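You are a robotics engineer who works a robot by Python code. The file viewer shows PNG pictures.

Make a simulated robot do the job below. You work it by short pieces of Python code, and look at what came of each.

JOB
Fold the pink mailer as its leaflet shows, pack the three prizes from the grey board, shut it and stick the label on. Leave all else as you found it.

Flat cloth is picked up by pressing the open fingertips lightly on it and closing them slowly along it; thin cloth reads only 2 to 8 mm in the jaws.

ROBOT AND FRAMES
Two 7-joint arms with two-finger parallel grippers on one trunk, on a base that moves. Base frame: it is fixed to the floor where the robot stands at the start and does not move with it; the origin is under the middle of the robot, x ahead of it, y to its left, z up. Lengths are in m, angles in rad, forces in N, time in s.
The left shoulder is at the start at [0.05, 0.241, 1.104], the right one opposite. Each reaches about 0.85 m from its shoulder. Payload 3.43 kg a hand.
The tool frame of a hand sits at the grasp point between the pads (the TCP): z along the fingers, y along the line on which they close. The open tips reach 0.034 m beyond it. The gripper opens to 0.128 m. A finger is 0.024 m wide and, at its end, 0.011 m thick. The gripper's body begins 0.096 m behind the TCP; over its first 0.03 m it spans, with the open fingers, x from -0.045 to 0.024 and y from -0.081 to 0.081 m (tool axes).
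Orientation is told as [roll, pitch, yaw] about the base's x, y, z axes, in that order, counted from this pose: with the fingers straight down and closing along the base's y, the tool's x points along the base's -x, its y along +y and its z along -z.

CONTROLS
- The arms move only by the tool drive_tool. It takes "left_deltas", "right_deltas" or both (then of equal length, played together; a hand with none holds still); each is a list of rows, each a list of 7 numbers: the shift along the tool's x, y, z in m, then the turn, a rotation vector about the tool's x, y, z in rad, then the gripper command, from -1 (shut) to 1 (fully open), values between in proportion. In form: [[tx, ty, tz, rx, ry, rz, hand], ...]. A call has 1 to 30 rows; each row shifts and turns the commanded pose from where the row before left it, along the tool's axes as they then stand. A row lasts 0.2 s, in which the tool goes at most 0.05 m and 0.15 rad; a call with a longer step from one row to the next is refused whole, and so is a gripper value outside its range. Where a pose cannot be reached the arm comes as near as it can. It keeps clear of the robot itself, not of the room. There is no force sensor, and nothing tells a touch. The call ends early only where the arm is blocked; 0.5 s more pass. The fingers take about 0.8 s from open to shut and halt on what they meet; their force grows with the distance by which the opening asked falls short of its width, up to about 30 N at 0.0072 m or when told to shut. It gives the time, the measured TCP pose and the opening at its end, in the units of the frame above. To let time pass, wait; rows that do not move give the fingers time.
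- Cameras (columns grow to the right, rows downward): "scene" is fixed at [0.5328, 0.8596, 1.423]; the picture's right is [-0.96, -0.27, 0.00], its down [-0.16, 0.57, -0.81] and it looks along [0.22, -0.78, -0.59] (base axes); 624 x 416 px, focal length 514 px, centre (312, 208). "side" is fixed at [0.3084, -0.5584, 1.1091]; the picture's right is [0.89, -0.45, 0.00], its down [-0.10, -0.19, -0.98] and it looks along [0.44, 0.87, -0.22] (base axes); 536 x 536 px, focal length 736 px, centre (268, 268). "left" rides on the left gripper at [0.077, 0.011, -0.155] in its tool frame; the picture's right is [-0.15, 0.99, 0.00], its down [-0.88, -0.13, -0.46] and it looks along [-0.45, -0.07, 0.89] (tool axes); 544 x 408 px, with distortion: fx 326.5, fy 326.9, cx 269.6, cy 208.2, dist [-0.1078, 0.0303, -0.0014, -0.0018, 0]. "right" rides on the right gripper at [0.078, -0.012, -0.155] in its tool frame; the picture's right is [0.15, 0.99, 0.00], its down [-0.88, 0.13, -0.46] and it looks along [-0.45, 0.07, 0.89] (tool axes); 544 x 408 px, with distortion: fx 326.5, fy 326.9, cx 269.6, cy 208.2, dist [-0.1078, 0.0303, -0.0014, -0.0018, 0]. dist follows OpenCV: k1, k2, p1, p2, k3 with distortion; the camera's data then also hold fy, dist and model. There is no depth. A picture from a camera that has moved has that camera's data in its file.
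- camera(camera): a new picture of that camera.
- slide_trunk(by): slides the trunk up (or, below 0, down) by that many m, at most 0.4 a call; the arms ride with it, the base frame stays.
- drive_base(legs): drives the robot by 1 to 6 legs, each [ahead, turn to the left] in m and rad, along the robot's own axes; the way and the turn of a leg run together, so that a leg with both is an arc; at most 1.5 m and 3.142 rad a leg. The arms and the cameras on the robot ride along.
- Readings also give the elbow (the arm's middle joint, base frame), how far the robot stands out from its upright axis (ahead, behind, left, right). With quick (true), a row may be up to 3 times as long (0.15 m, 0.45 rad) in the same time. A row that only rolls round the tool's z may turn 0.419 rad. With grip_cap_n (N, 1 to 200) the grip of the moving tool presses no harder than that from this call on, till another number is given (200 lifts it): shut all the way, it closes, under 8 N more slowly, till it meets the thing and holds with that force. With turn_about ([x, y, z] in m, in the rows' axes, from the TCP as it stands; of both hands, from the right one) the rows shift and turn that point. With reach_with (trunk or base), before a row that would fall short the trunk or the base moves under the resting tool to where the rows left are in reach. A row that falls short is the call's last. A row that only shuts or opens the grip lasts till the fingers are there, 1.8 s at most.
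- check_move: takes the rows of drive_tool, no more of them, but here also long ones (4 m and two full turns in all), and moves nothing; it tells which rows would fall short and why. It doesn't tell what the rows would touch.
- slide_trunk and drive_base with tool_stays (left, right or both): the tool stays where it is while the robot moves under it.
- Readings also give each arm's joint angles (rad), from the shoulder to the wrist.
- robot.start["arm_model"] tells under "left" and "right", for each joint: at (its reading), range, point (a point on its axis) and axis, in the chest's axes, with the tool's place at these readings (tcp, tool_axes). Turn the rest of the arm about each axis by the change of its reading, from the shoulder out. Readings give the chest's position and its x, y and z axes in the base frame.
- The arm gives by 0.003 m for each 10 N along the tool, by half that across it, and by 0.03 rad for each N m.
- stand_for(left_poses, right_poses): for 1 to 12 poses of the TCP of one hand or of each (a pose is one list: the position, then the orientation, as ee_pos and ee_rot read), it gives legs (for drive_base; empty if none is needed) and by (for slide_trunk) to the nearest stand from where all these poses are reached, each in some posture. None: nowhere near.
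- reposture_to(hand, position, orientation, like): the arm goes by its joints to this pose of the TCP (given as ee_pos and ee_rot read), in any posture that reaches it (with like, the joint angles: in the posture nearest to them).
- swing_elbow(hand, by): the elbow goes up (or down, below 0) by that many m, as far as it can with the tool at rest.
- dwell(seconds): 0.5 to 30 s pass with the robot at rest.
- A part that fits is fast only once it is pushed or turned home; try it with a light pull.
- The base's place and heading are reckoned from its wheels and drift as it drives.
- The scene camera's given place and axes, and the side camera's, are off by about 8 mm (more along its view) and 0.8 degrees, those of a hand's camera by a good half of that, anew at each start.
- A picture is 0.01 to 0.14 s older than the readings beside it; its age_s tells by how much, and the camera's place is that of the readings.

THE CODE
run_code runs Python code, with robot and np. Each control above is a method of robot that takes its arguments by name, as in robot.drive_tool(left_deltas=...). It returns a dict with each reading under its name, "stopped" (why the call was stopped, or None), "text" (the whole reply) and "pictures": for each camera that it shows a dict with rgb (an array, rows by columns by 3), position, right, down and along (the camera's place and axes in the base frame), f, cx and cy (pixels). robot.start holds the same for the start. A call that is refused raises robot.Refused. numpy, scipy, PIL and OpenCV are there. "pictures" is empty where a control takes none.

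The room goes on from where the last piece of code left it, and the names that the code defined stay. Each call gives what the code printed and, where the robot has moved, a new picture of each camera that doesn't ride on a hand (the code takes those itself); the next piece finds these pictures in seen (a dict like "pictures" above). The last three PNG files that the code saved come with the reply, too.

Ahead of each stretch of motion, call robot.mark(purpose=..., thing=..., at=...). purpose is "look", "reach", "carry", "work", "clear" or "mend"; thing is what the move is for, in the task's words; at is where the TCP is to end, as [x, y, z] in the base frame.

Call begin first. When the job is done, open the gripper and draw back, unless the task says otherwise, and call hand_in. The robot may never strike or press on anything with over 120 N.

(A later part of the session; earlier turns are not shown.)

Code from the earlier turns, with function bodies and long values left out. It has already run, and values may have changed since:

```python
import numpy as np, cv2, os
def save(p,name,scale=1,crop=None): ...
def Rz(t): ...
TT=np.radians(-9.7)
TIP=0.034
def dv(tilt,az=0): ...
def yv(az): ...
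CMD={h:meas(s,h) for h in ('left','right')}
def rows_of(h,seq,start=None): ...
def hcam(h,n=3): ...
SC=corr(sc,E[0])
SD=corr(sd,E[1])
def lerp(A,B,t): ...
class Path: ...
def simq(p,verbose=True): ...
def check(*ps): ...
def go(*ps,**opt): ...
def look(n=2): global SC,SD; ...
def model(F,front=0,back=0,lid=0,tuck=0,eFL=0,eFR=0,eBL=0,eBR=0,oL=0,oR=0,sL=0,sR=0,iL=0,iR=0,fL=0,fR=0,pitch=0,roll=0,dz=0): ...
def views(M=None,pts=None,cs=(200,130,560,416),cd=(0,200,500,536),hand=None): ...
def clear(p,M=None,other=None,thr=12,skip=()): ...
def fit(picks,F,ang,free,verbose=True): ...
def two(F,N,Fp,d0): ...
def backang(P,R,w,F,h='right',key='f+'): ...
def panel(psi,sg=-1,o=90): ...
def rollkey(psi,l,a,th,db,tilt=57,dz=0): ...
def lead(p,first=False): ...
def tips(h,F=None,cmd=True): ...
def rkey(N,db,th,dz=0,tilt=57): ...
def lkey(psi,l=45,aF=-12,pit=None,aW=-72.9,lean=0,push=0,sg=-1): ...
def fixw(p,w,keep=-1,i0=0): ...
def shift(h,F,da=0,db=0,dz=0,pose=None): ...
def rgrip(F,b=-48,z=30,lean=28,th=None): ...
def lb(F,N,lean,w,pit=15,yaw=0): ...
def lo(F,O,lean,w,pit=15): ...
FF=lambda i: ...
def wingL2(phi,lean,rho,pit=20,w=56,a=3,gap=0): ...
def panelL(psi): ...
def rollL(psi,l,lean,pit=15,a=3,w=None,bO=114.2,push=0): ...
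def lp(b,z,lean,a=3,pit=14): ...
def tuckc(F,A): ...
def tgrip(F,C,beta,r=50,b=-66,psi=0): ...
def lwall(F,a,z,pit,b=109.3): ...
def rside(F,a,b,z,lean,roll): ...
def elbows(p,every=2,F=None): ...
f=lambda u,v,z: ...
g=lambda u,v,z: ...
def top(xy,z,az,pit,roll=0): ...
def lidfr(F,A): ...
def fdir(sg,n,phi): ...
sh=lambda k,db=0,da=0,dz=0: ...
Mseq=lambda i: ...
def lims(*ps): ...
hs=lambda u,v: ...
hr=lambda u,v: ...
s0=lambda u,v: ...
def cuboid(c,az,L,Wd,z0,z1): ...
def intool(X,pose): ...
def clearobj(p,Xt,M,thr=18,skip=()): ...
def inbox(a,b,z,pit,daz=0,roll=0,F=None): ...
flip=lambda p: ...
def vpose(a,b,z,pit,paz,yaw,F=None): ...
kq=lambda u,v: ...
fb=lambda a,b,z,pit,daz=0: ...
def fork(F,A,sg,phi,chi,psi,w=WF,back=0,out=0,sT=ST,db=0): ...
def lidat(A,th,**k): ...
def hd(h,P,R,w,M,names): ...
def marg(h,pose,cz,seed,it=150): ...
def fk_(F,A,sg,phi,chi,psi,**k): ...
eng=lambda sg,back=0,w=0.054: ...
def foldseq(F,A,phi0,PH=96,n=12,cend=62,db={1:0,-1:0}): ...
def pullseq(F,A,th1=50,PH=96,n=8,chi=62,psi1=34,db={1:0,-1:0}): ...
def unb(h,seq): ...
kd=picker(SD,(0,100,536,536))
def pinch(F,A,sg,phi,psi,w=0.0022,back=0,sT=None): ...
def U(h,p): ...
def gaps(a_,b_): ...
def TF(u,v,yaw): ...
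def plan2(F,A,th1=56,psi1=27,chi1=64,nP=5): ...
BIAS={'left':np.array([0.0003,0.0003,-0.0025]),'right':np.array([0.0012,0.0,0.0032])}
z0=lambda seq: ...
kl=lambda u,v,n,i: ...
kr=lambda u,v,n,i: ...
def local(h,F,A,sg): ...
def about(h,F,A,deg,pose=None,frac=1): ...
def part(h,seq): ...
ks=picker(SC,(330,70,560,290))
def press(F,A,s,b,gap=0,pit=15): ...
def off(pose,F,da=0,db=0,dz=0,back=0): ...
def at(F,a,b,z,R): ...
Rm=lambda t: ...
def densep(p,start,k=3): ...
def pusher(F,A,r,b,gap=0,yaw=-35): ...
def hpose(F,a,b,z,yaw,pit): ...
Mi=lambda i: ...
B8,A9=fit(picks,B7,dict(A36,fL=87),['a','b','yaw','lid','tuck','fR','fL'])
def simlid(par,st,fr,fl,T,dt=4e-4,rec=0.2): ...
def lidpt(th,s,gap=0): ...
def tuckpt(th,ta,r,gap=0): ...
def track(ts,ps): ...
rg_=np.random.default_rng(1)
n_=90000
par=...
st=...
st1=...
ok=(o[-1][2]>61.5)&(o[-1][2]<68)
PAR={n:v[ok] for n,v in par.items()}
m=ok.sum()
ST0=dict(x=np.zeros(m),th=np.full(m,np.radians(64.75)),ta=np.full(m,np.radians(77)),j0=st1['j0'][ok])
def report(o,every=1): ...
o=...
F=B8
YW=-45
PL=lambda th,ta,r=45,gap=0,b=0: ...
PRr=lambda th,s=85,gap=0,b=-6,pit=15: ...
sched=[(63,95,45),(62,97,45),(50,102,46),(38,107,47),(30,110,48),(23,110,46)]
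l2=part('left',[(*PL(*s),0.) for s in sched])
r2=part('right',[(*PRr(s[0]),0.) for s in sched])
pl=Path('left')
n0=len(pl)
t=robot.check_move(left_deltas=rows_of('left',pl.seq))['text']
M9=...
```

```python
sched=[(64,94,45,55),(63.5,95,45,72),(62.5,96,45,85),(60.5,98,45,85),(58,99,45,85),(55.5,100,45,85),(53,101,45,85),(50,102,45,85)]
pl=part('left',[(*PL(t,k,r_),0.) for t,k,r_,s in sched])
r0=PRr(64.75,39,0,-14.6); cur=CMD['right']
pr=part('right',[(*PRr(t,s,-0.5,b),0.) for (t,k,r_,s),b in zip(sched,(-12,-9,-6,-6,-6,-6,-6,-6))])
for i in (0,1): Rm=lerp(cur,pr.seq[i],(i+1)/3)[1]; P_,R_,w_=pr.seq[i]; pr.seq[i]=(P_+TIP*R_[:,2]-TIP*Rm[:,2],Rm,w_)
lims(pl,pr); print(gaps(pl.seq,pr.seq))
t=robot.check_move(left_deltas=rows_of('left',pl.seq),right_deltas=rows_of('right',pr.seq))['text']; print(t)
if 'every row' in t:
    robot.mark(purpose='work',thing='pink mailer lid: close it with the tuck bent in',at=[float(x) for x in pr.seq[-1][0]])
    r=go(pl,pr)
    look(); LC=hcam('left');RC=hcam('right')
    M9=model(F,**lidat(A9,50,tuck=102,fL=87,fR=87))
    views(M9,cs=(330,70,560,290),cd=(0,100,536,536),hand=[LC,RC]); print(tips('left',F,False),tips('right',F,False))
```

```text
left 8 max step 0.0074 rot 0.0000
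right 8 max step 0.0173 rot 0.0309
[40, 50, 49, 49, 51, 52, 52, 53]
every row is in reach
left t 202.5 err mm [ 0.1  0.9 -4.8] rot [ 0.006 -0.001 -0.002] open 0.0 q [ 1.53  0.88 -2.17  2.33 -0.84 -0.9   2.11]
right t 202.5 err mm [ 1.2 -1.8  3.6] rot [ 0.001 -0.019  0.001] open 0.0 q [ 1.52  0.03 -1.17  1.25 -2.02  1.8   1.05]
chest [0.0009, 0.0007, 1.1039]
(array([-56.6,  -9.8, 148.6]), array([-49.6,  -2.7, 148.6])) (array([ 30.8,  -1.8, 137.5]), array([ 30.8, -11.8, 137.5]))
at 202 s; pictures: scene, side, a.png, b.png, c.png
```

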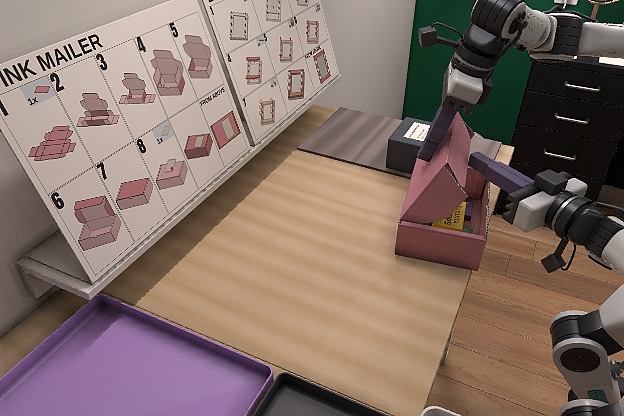

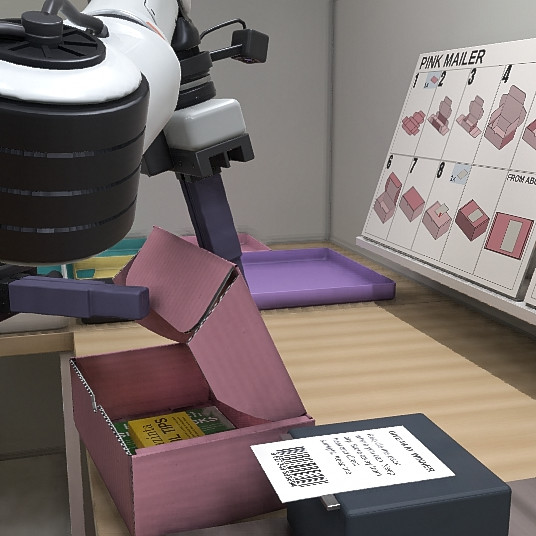

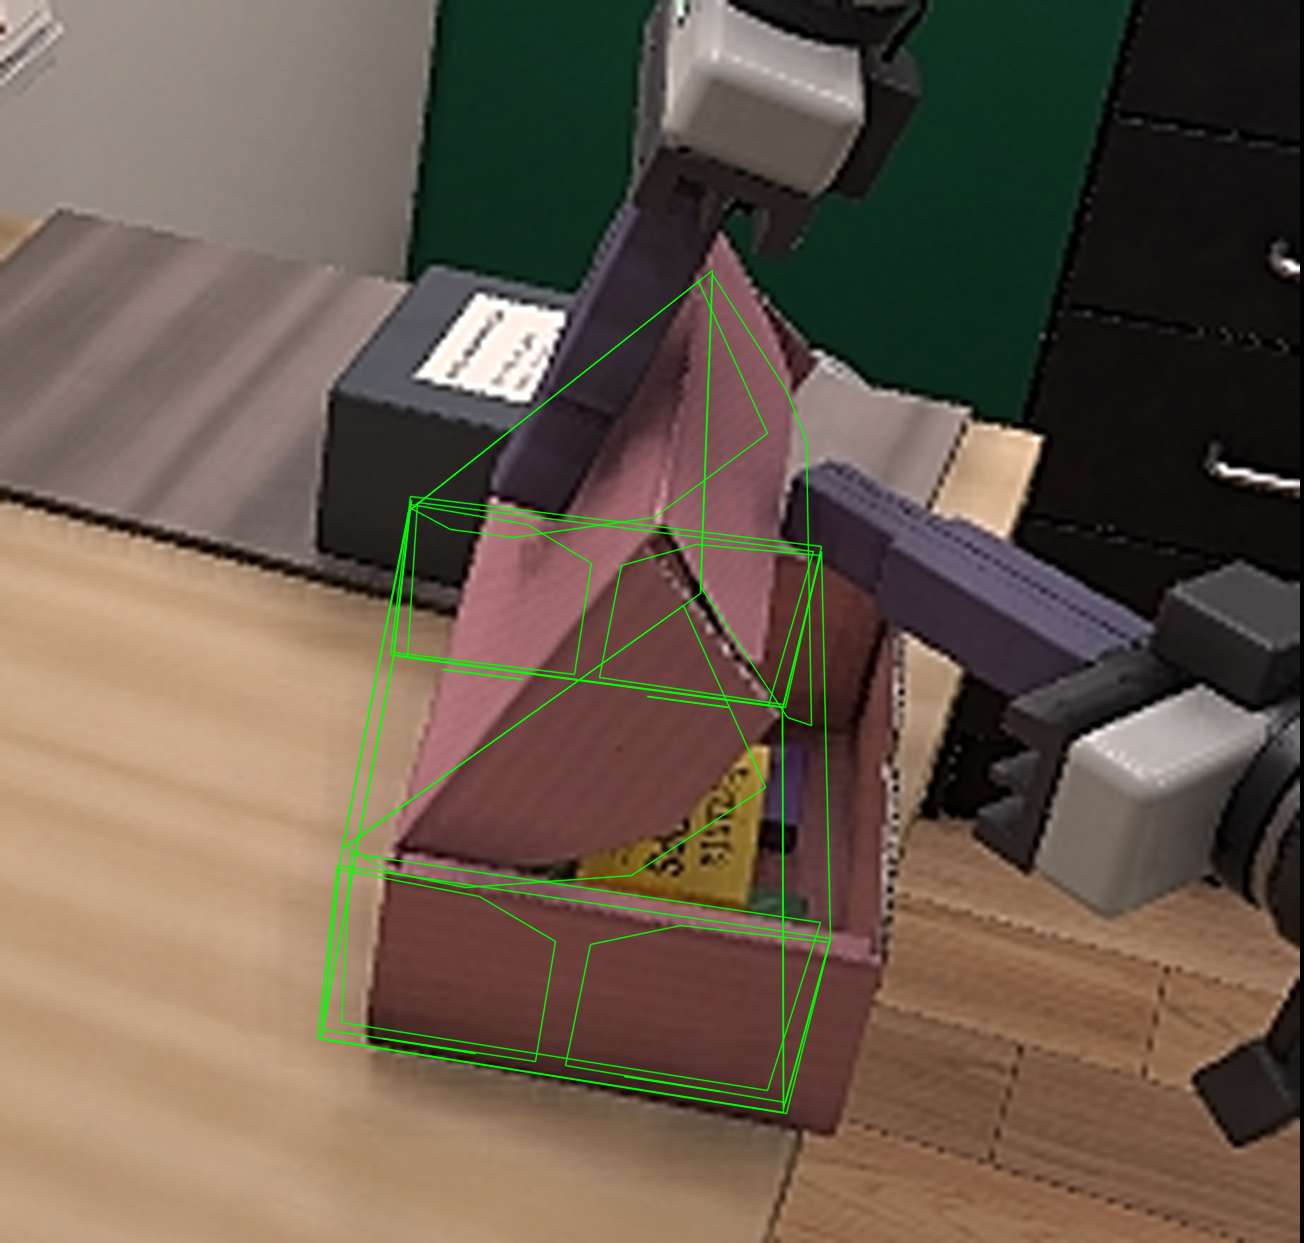

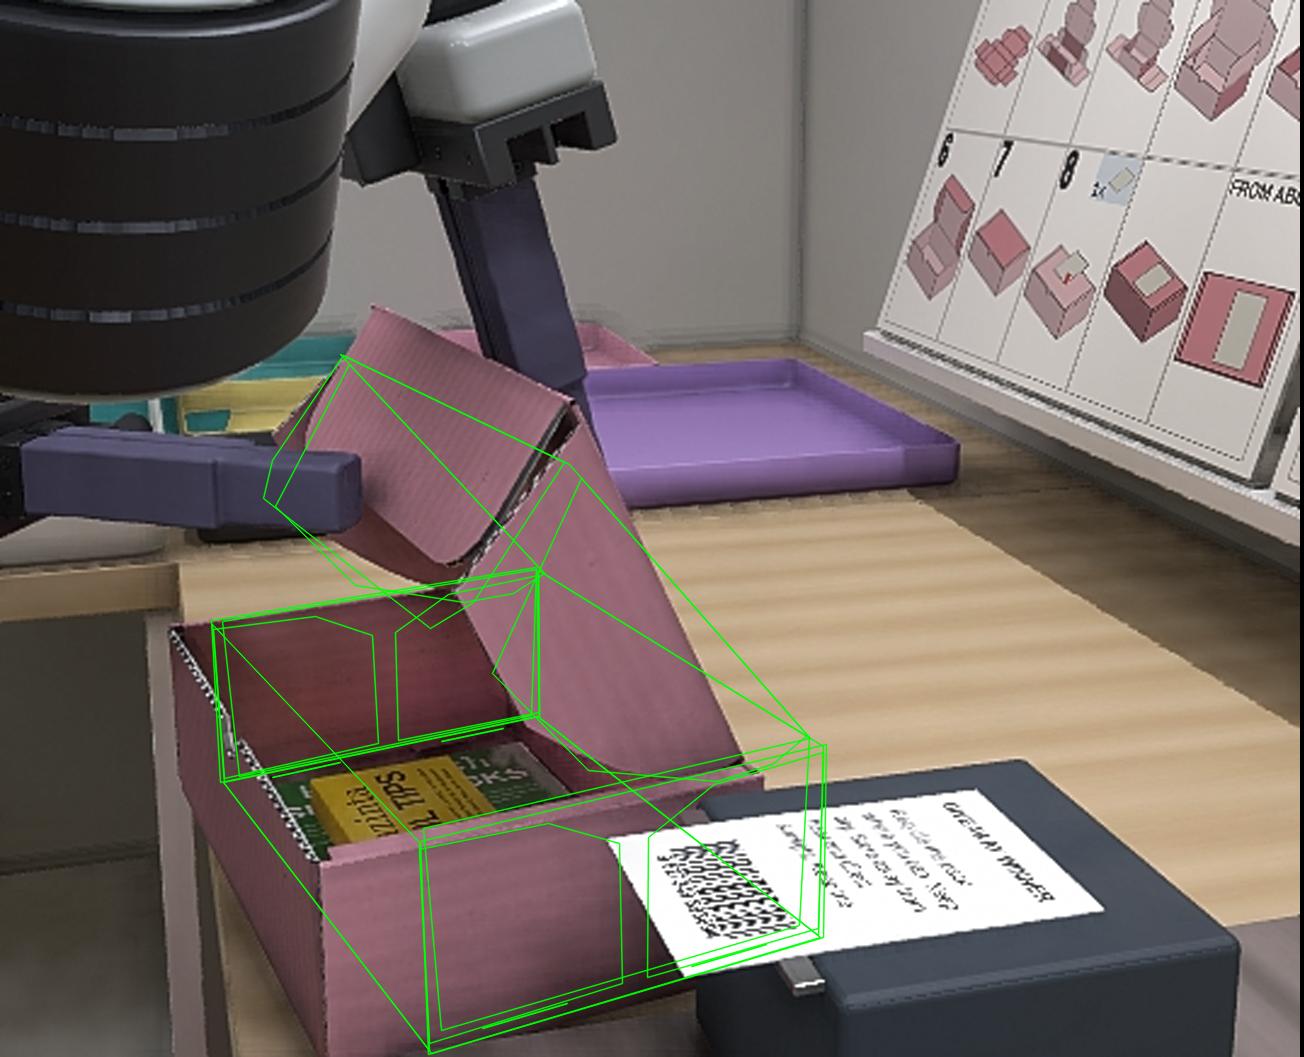

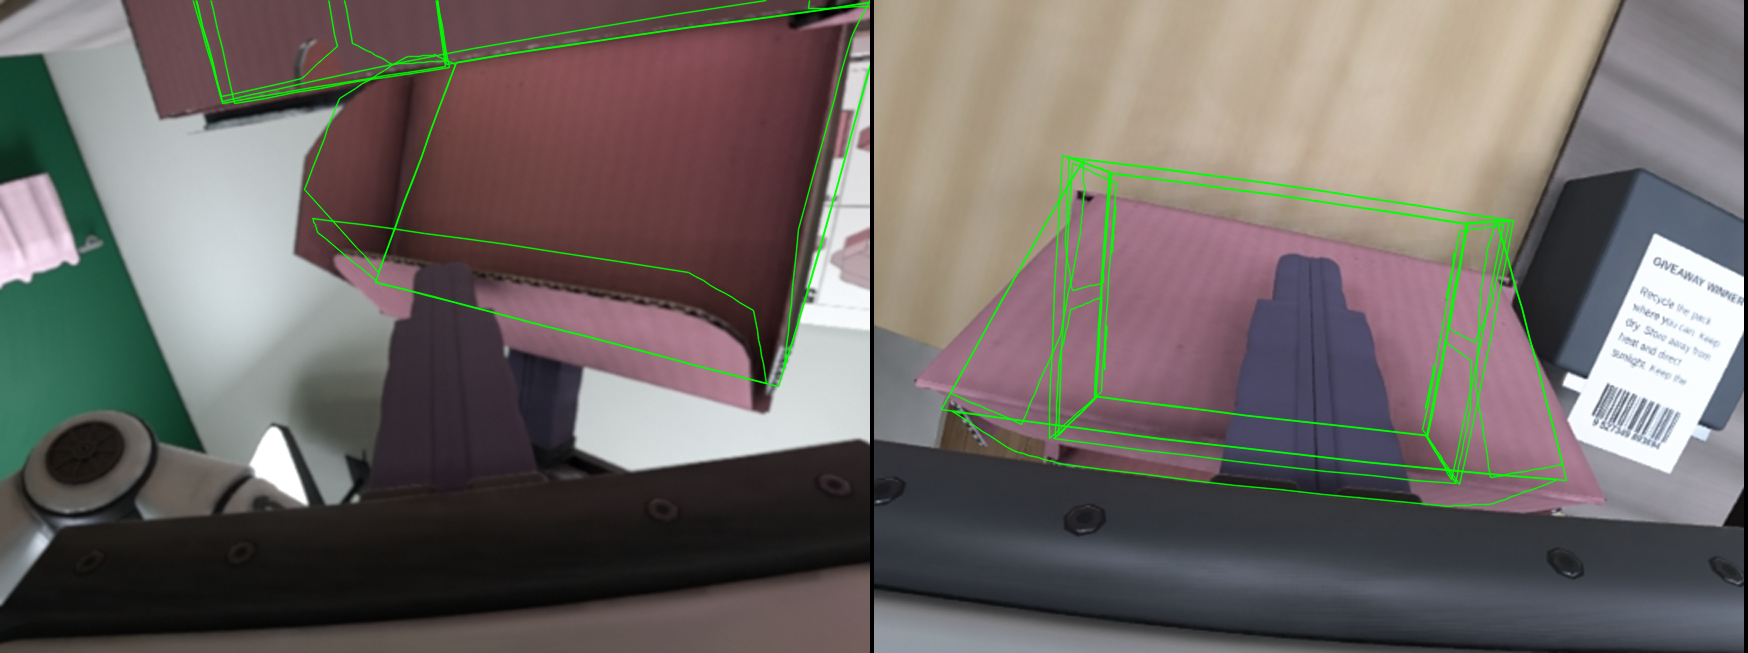

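```python
picks=[ks(367,1040,'oL',1),ks(834,1133,'oL',0),ks(880,962,'oL',3),ks(385,872,'oL',2),ks(662,524,'lid',2),ks(720,234,'lid',3),
 kd(322,862,'oR',3),kd(763,777,'oR',2),kd(172,627,'oL',3),kd(181,794,'oL',0),kd(574,402,'lid',3),kd(374,306,'lid',2),kd(456,592,'fR',4),kd(531,728,'fR',3),ks(779,715,'fL',4),kd(273,436,'fL',4),
 kr(1076,190,'oL',2),kr(1513,285,'oR',2),kr(916,383,'lid',2),kr(1606,498,'lid',3),kl(295,253,'fR',4),kl(306,158,'fR',3),kl(768,410,'lid',2),kl(342,255,'tuck',4),kl(690,310,'tuck',3)]
B9,A10=fit(picks,B8,dict(A9,tuck=120),['a','b','yaw','lid','tuck','fR','fL','back'])
print(180-A10['back']-A10['lid'], B9.c@Rz(TT), np.degrees(B9.th))
M10=model(B9,**A10)
views(M10,cs=(330,70,560,290),cd=(0,100,536,536),hand=[LC,RC])
for n in ('oL','oR'): print(n,np.round(M10[n][:2]@Rz(TT),4))
for n in ('fL','fR'): print(n,np.round([B9.inv(p) for p in M10[n]]))
print(tips('left',B9,False),tips('right',B9,False))
```

```text
{'a': -22.8, 'b': -2.9, 'yaw': -3.5, 'lid': 27.2, 'tuck': 118.5, 'fR': 84.3, 'fL': 82.2, 'back': 88.3} res px [1.7 1.7 2.5 2.9 1.  4.  0.5 2.8 0.6 2.2 2.5 1.  0.6 1.7 0.3 0.1 0.6 3.3 2.7 4.1 2.2 4.6 1.3 9.2 5.8]
64.51120721052645 [0.4975 0.1094 0.8022] -0.889556939960377
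oL [[0.4086 0.2095 0.8011]
 [0.5519 0.2317 0.8011]]
oR [[ 0.4431 -0.0128  0.8011]
 [ 0.5864  0.0094  0.8011]]
fL [[ 73. 103.  69.]
 [ 57. 105.  66.]
 [ 35. 107.  71.]
 [ -7. 111.  98.]
 [-29. 111. 143.]
 [ 16. 103. 188.]
 [ 73. 103.  69.]]
fR [[  73. -103.   69.]
 [  57. -104.   66.]
 [  35. -106.   71.]
 [  -7. -109.   97.]
 [ -29. -109.  143.]
 [  16. -103.  188.]
 [  73. -103.   69.]]
(array([-33.4,  -8.9, 148.6]), array([-26.7,  -1.4, 148.6])) (array([ 53.4,   4.4, 137.5]), array([ 54. ,  -5.6, 137.5]))
at 202 s; pictures: a.png, b.png, c.png
```

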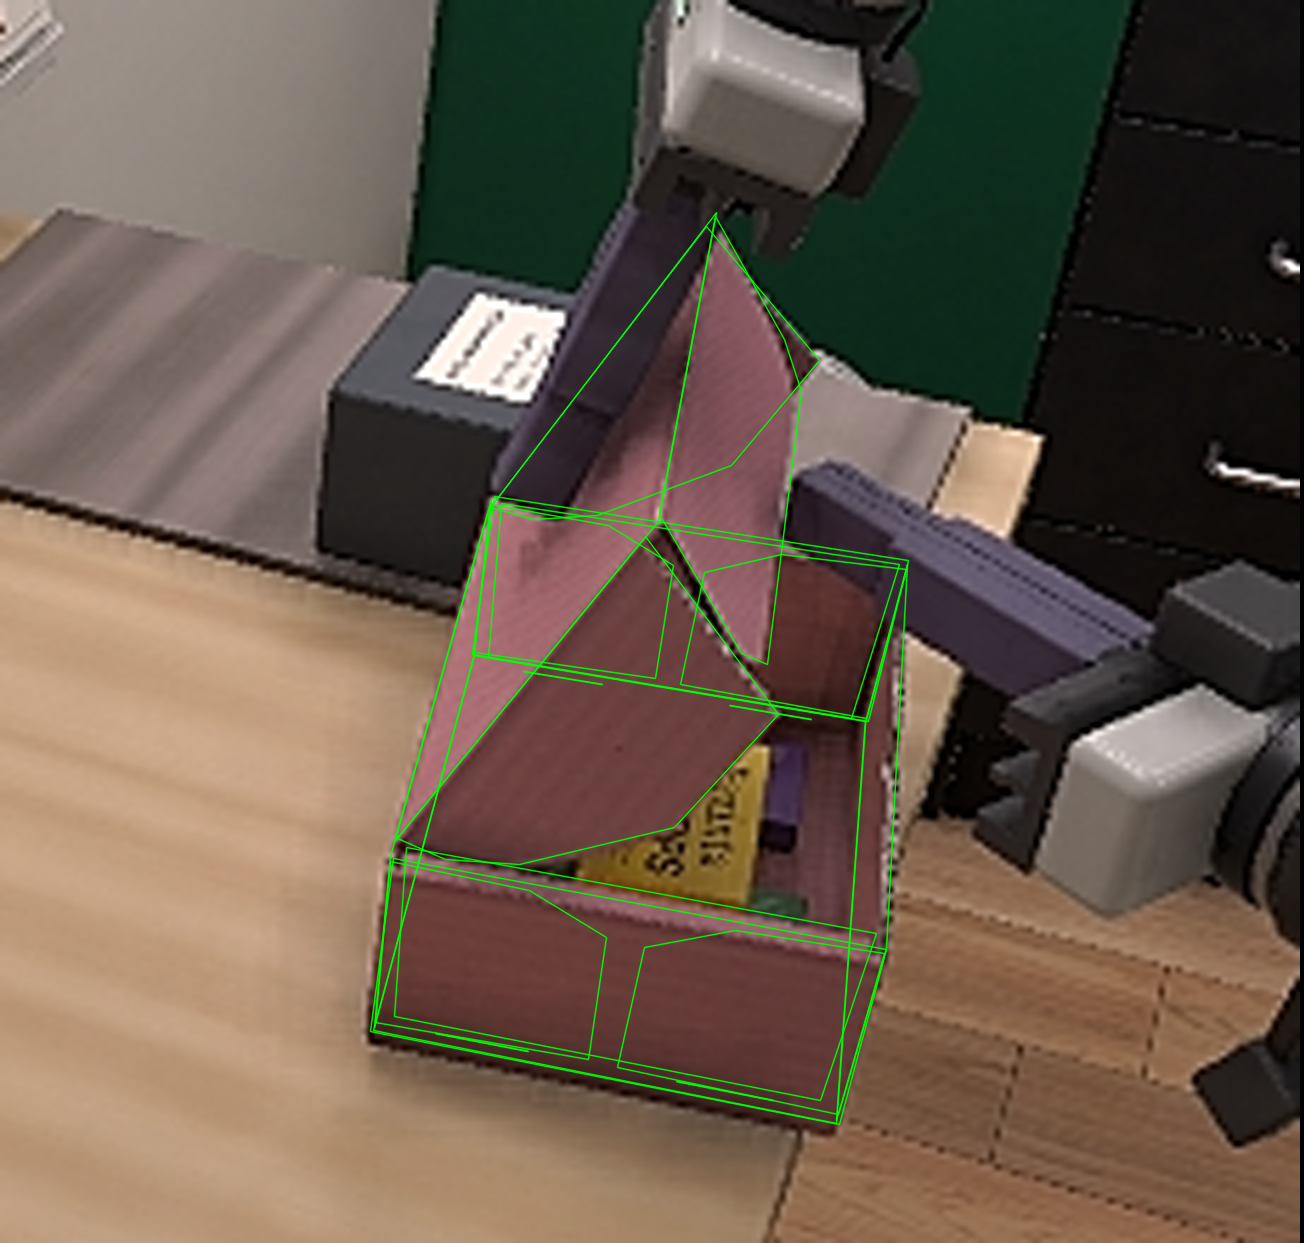

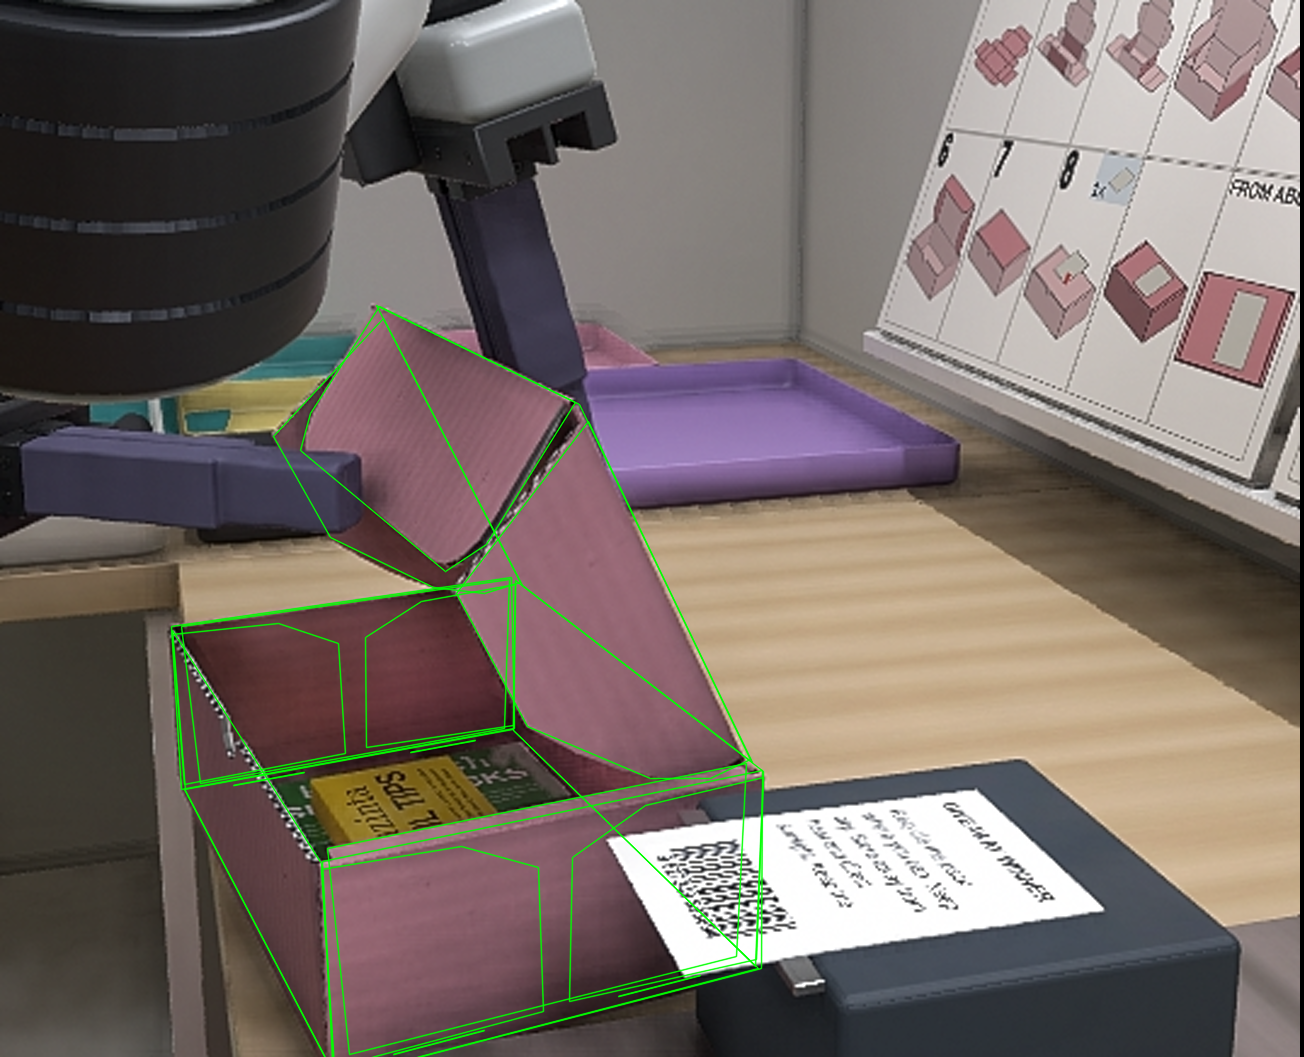

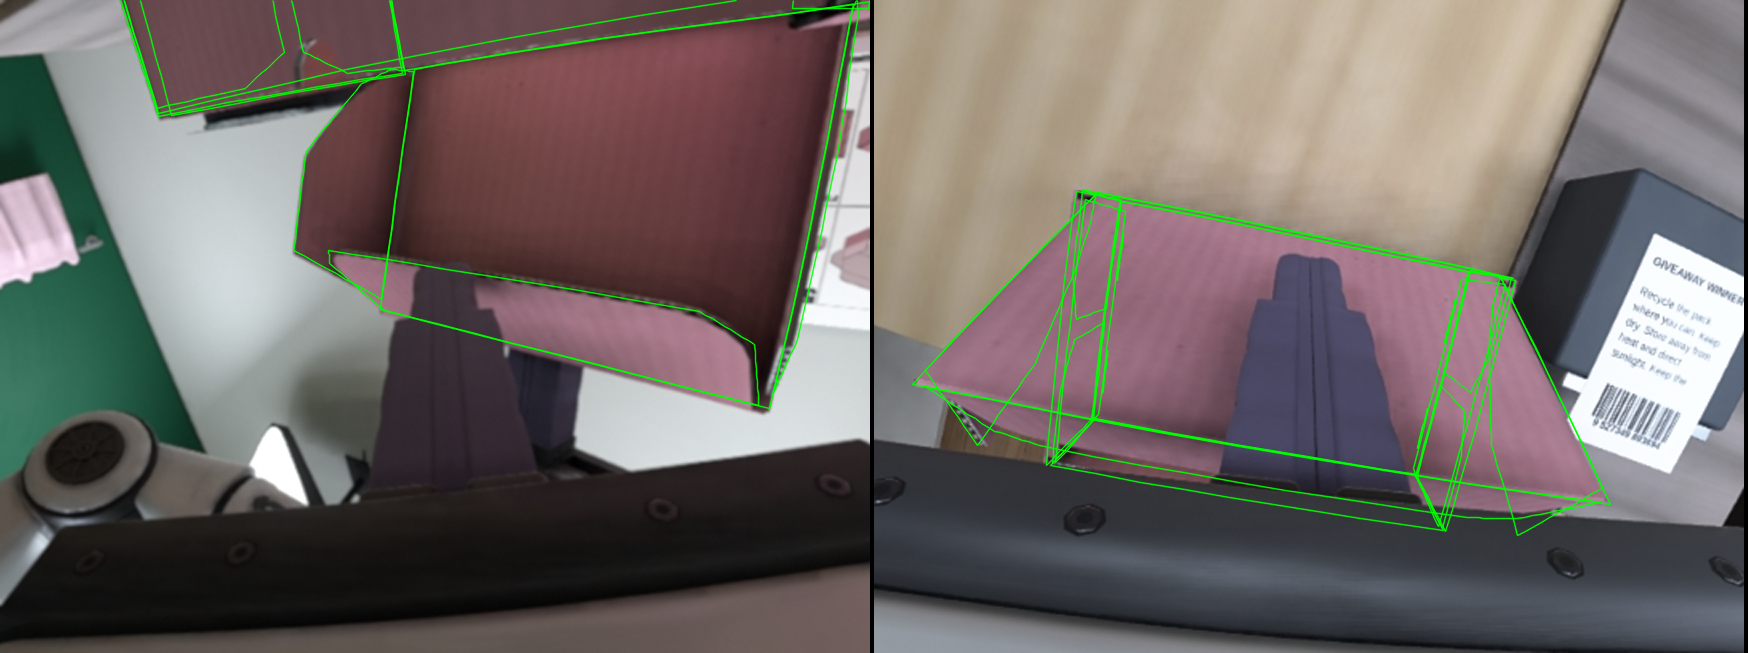

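```python
save(SD,'a.png',9,(190,375,330,455)); save(SC,'b.png',16,(388,195,468,245)); save(LC,'c.png',5,(300,0,544,280))
```

```text
at 202 s; pictures: a.png, b.png, c.png
```

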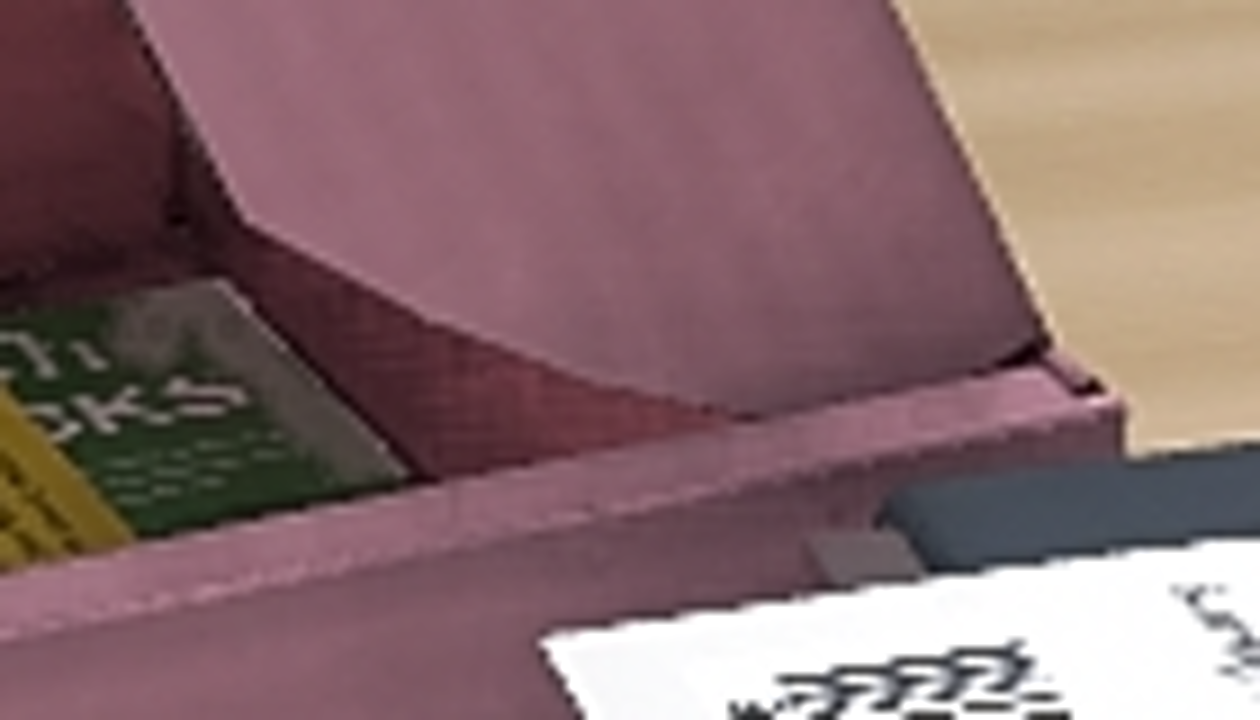

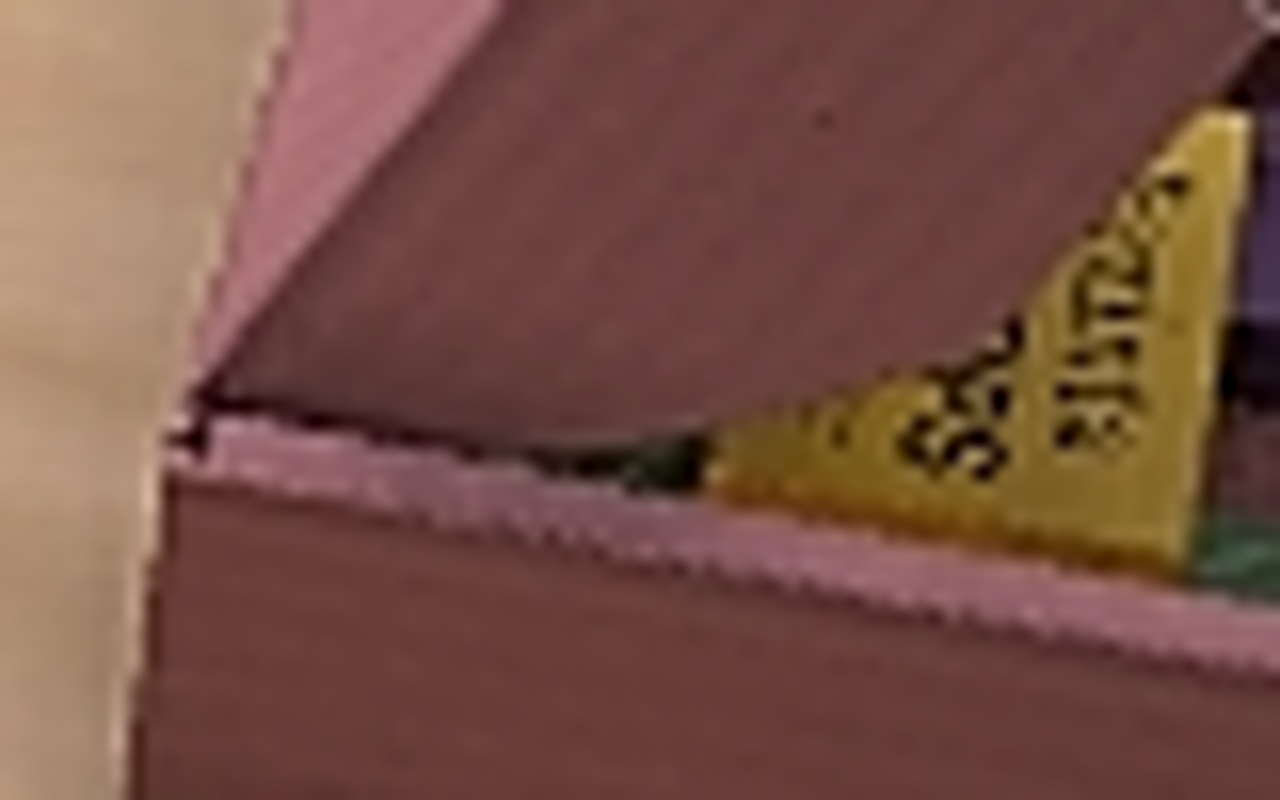

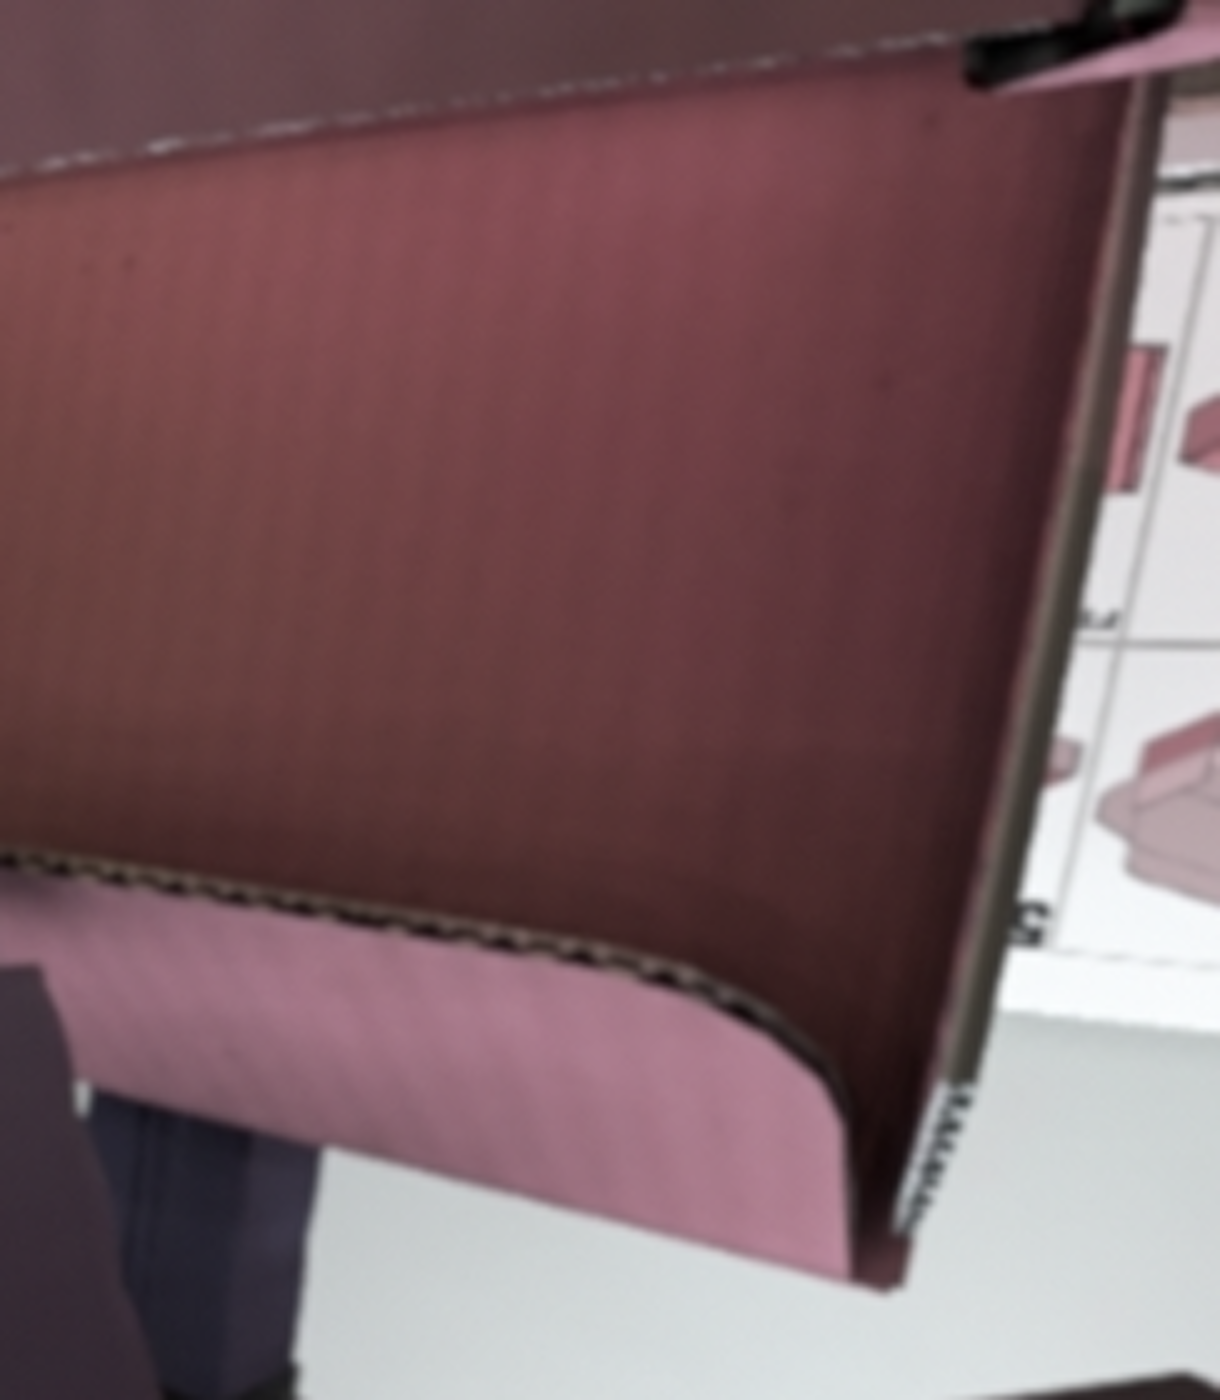

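```python
F=B9; BIAS['left']=np.array([0.,0.,-0.003])
def ridge(F,A,b,gap=0,over=23,yaw=-45):
    "left hand level, the flat underside of its fingers across the lid's ridge"
    Hh,sv,n=lidfr(F,A); C=Hh+139.5*sv+np.array([0,b,1.1+gap+12]); d=dv(90,yaw)
    return F.tip(*(C+over*d),d,yv(yaw))
hov=U('left',ridge(F,A10,66,6))
print(F.inv(hov[0]+TIP*hov[1][:,2]))
pl=Path('left').thru([hpose(F,-44,-3,175,-42,0),hpose(F,-47,10,207,-43,0),hpose(F,-15,46,221,-45,0),hov],step=0.028,rot=0.1)
Mr=model(F,**dict(A10,tuck=77))
clear(pl,Mr,None,thr=14); lims(pl); check(pl); elbows(pl,1,F); print(gaps(pl.seq,[(*CMD['right'],0.)]*len(pl)))
l2=part('left',[(*U('left',ridge(F,lidat(A10,t),66)),0.) for t in (60,50,40,30)])
r2=part('right',[(*U('right',press(F,lidat(A10,t),s,-5,3)),0.) for t,s in ((60,80),(50,90),(40,100),(30,100))])
elbows(part('left',pl.seq[-1:]+l2.seq),1,F); elbows(r2,1,F); print(gaps(l2.seq,r2.seq)); clear(l2,None,False,thr=30)
```

```text
[ 29.8013  49.7365 215.8914]
   left ('f+', 'tuck') [(0, -1), (1, 2), (4, 12), (5, 9)]
   left ('f-', 'tuck') [(0, -1), (1, 4), (4, 13), (5, 9)]
   left ('f+', 'otherhand') [(3, 24), (4, 22), (5, 26)]
   left ('f-', 'otherhand') [(3, 26), (4, 22), (5, 25)]
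   left ('f+', 'lid') [(4, 12), (5, 9)]
   left ('f-', 'lid') [(5, 9)]
left 6 max step 0.0250 rot 0.0173
left 6 rows; model: worst margin 0.05 err 0.0000 end q [ 1.38  1.15 -1.67  2.2  -0.79 -0.32  2.15]
every row is in reach
0 [-42.  -2. 175.] w 0 [ 1.52  0.96 -2.09  2.41 -0.77 -0.84  2.03] elbow [0.24 0.49 1.08] cam 1.05 e 0.000
1 [-45.   7. 198.] w 0 [ 1.53  1.05 -2.01  2.46 -0.7  -0.75  1.98] elbow [0.22 0.5  1.09] cam 1.06 e 0.000
2 [-35.  23. 212.] w 0 [ 1.54  1.14 -1.93  2.44 -0.68 -0.61  2.  ] elbow [0.2  0.52 1.09] cam 1.08 e 0.000
3 [-18.  40. 218.] w 0 [ 1.5   1.2  -1.84  2.38 -0.71 -0.47  2.06] elbow [0.18 0.52 1.09] cam 1.09 e 0.000
4 [  5.  48. 219.] w 0 [ 1.44  1.19 -1.75  2.29 -0.75 -0.38  2.12] elbow [0.18 0.52 1.08] cam 1.09 e 0.000
5 [ 30.  50. 216.] w 0 [ 1.38  1.15 -1.67  2.2  -0.79 -0.32  2.15] elbow [0.19 0.52 1.07] cam 1.08 e 0.000
[59, 43, 28, 23, 22, 25]
0 [ 30.  50. 216.] w 0 [ 1.65  1.12 -1.98  2.2  -0.94 -0.41  2.38] elbow [0.2  0.51 1.11] cam 1.08 e 0.000
1 [ 20.  50. 205.] w 0 [ 1.56  1.14 -1.92  2.22 -0.94 -0.42  2.33] elbow [0.2  0.52 1.09] cam 1.08 e 0.000
2 [  0.  50. 191.] w 0 [ 1.46  1.18 -1.88  2.27 -0.97 -0.44  2.28] elbow [0.19 0.52 1.08] cam 1.09 e 0.000
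3 [-17.  50. 174.] w 0 [ 1.34  1.2  -1.84  2.3  -1.03 -0.47  2.26] elbow [0.18 0.52 1.07] cam 1.09 e 0.000
4 [-31.  50. 154.] w 0 [ 1.23  1.21 -1.8   2.31 -1.12 -0.5   2.27] elbow [0.17 0.52 1.06] cam 1.09 e 0.000
0 [ 48.  -4. 140.] w 0 [ 1.57  0.05 -1.23  1.25 -1.93  1.79  1.13] elbow [ 0.36 -0.24  1.11] cam 0.33 e 0.000
1 [ 30.  -4. 140.] w 0 [ 1.61  0.09 -1.3   1.34 -1.85  1.77  1.21] elbow [ 0.36 -0.25  1.12] cam 0.32 e 0.000
2 [ 11.  -4. 136.] w 0 [ 1.64  0.12 -1.36  1.43 -1.79  1.74  1.29] elbow [ 0.36 -0.26  1.13] cam 0.31 e 0.000
3 [  0.  -4. 122.] w 0 [ 1.66  0.14 -1.42  1.49 -1.76  1.68  1.34] elbow [ 0.36 -0.26  1.13] cam 0.30 e 0.000
[31, 31, 31, 33]
at 202 s; pictures: scene, side
```

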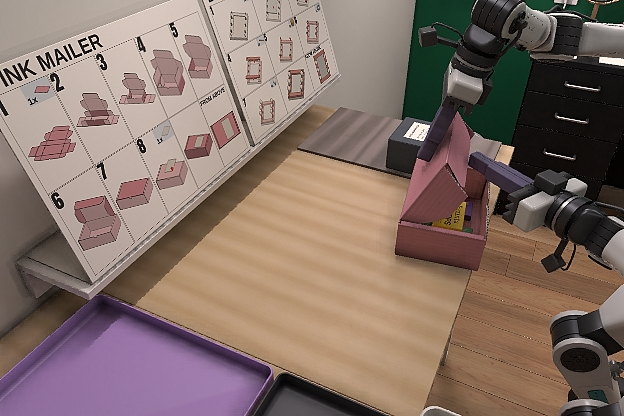

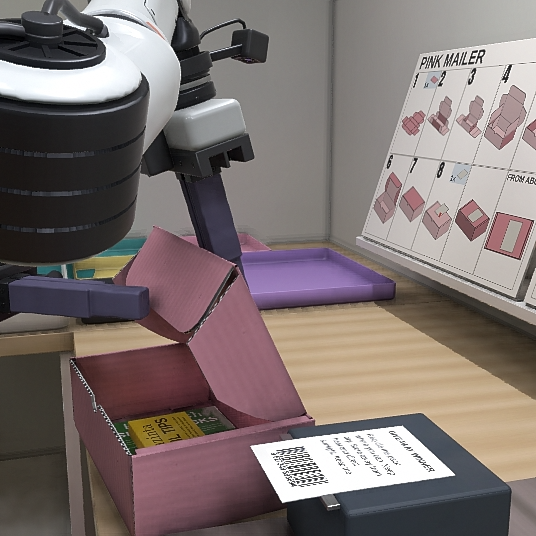

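```python
pl=Path('left').thru([hpose(F,-44,-3,175,-42,0),hpose(F,-47,12,205,-42,0),hpose(F,-15,50,218,-42,0),U('left',ridge(F,A10,67,5,23,-42))],step=0.028,rot=0.1)
print(gaps(pl.seq,[(*CMD['right'],0.)]*len(pl)))
t=robot.check_move(left_deltas=rows_of('left',pl.seq))['text']; print(t)
if 'every row' in t:
    robot.mark(purpose='mend',thing='pink mailer lid: bring the flat of the fingers over its ridge',at=[float(x) for x in pl.seq[-1][0]])
    r=go(pl)
    look(); LC=hcam('left');RC=hcam('right')
    views(Mr,cs=(330,70,560,290),cd=(0,100,536,536),hand=[LC,RC]); print(tips('left',F,False),tips('right',F,False))
```

```text
[59, 44, 31, 26, 24, 26]
every row is in reach
left t 204.1 err mm [-2.6 11.3 -4.5] rot [0.012 0.005 0.012] open 0.0 q [ 1.7   1.13 -2.07  2.24 -0.84 -0.5   2.28]
right t 204.1 err mm [  9.8 -18.3   1.6] rot [ 0.014  0.    -0.037] open 0.0 q [ 1.52  0.06 -1.17  1.23 -2.    1.79  1.04]
chest [0.0007, 0.0, 1.1037]
(array([ 24.8,  59.4, 210. ]), array([ 31.4,  66.9, 210. ])) (array([ 61.8, -11.9, 135.4]), array([ 62.1, -21.9, 135.3]))
at 204 s; pictures: scene, side, a.png, b.png, c.png
```

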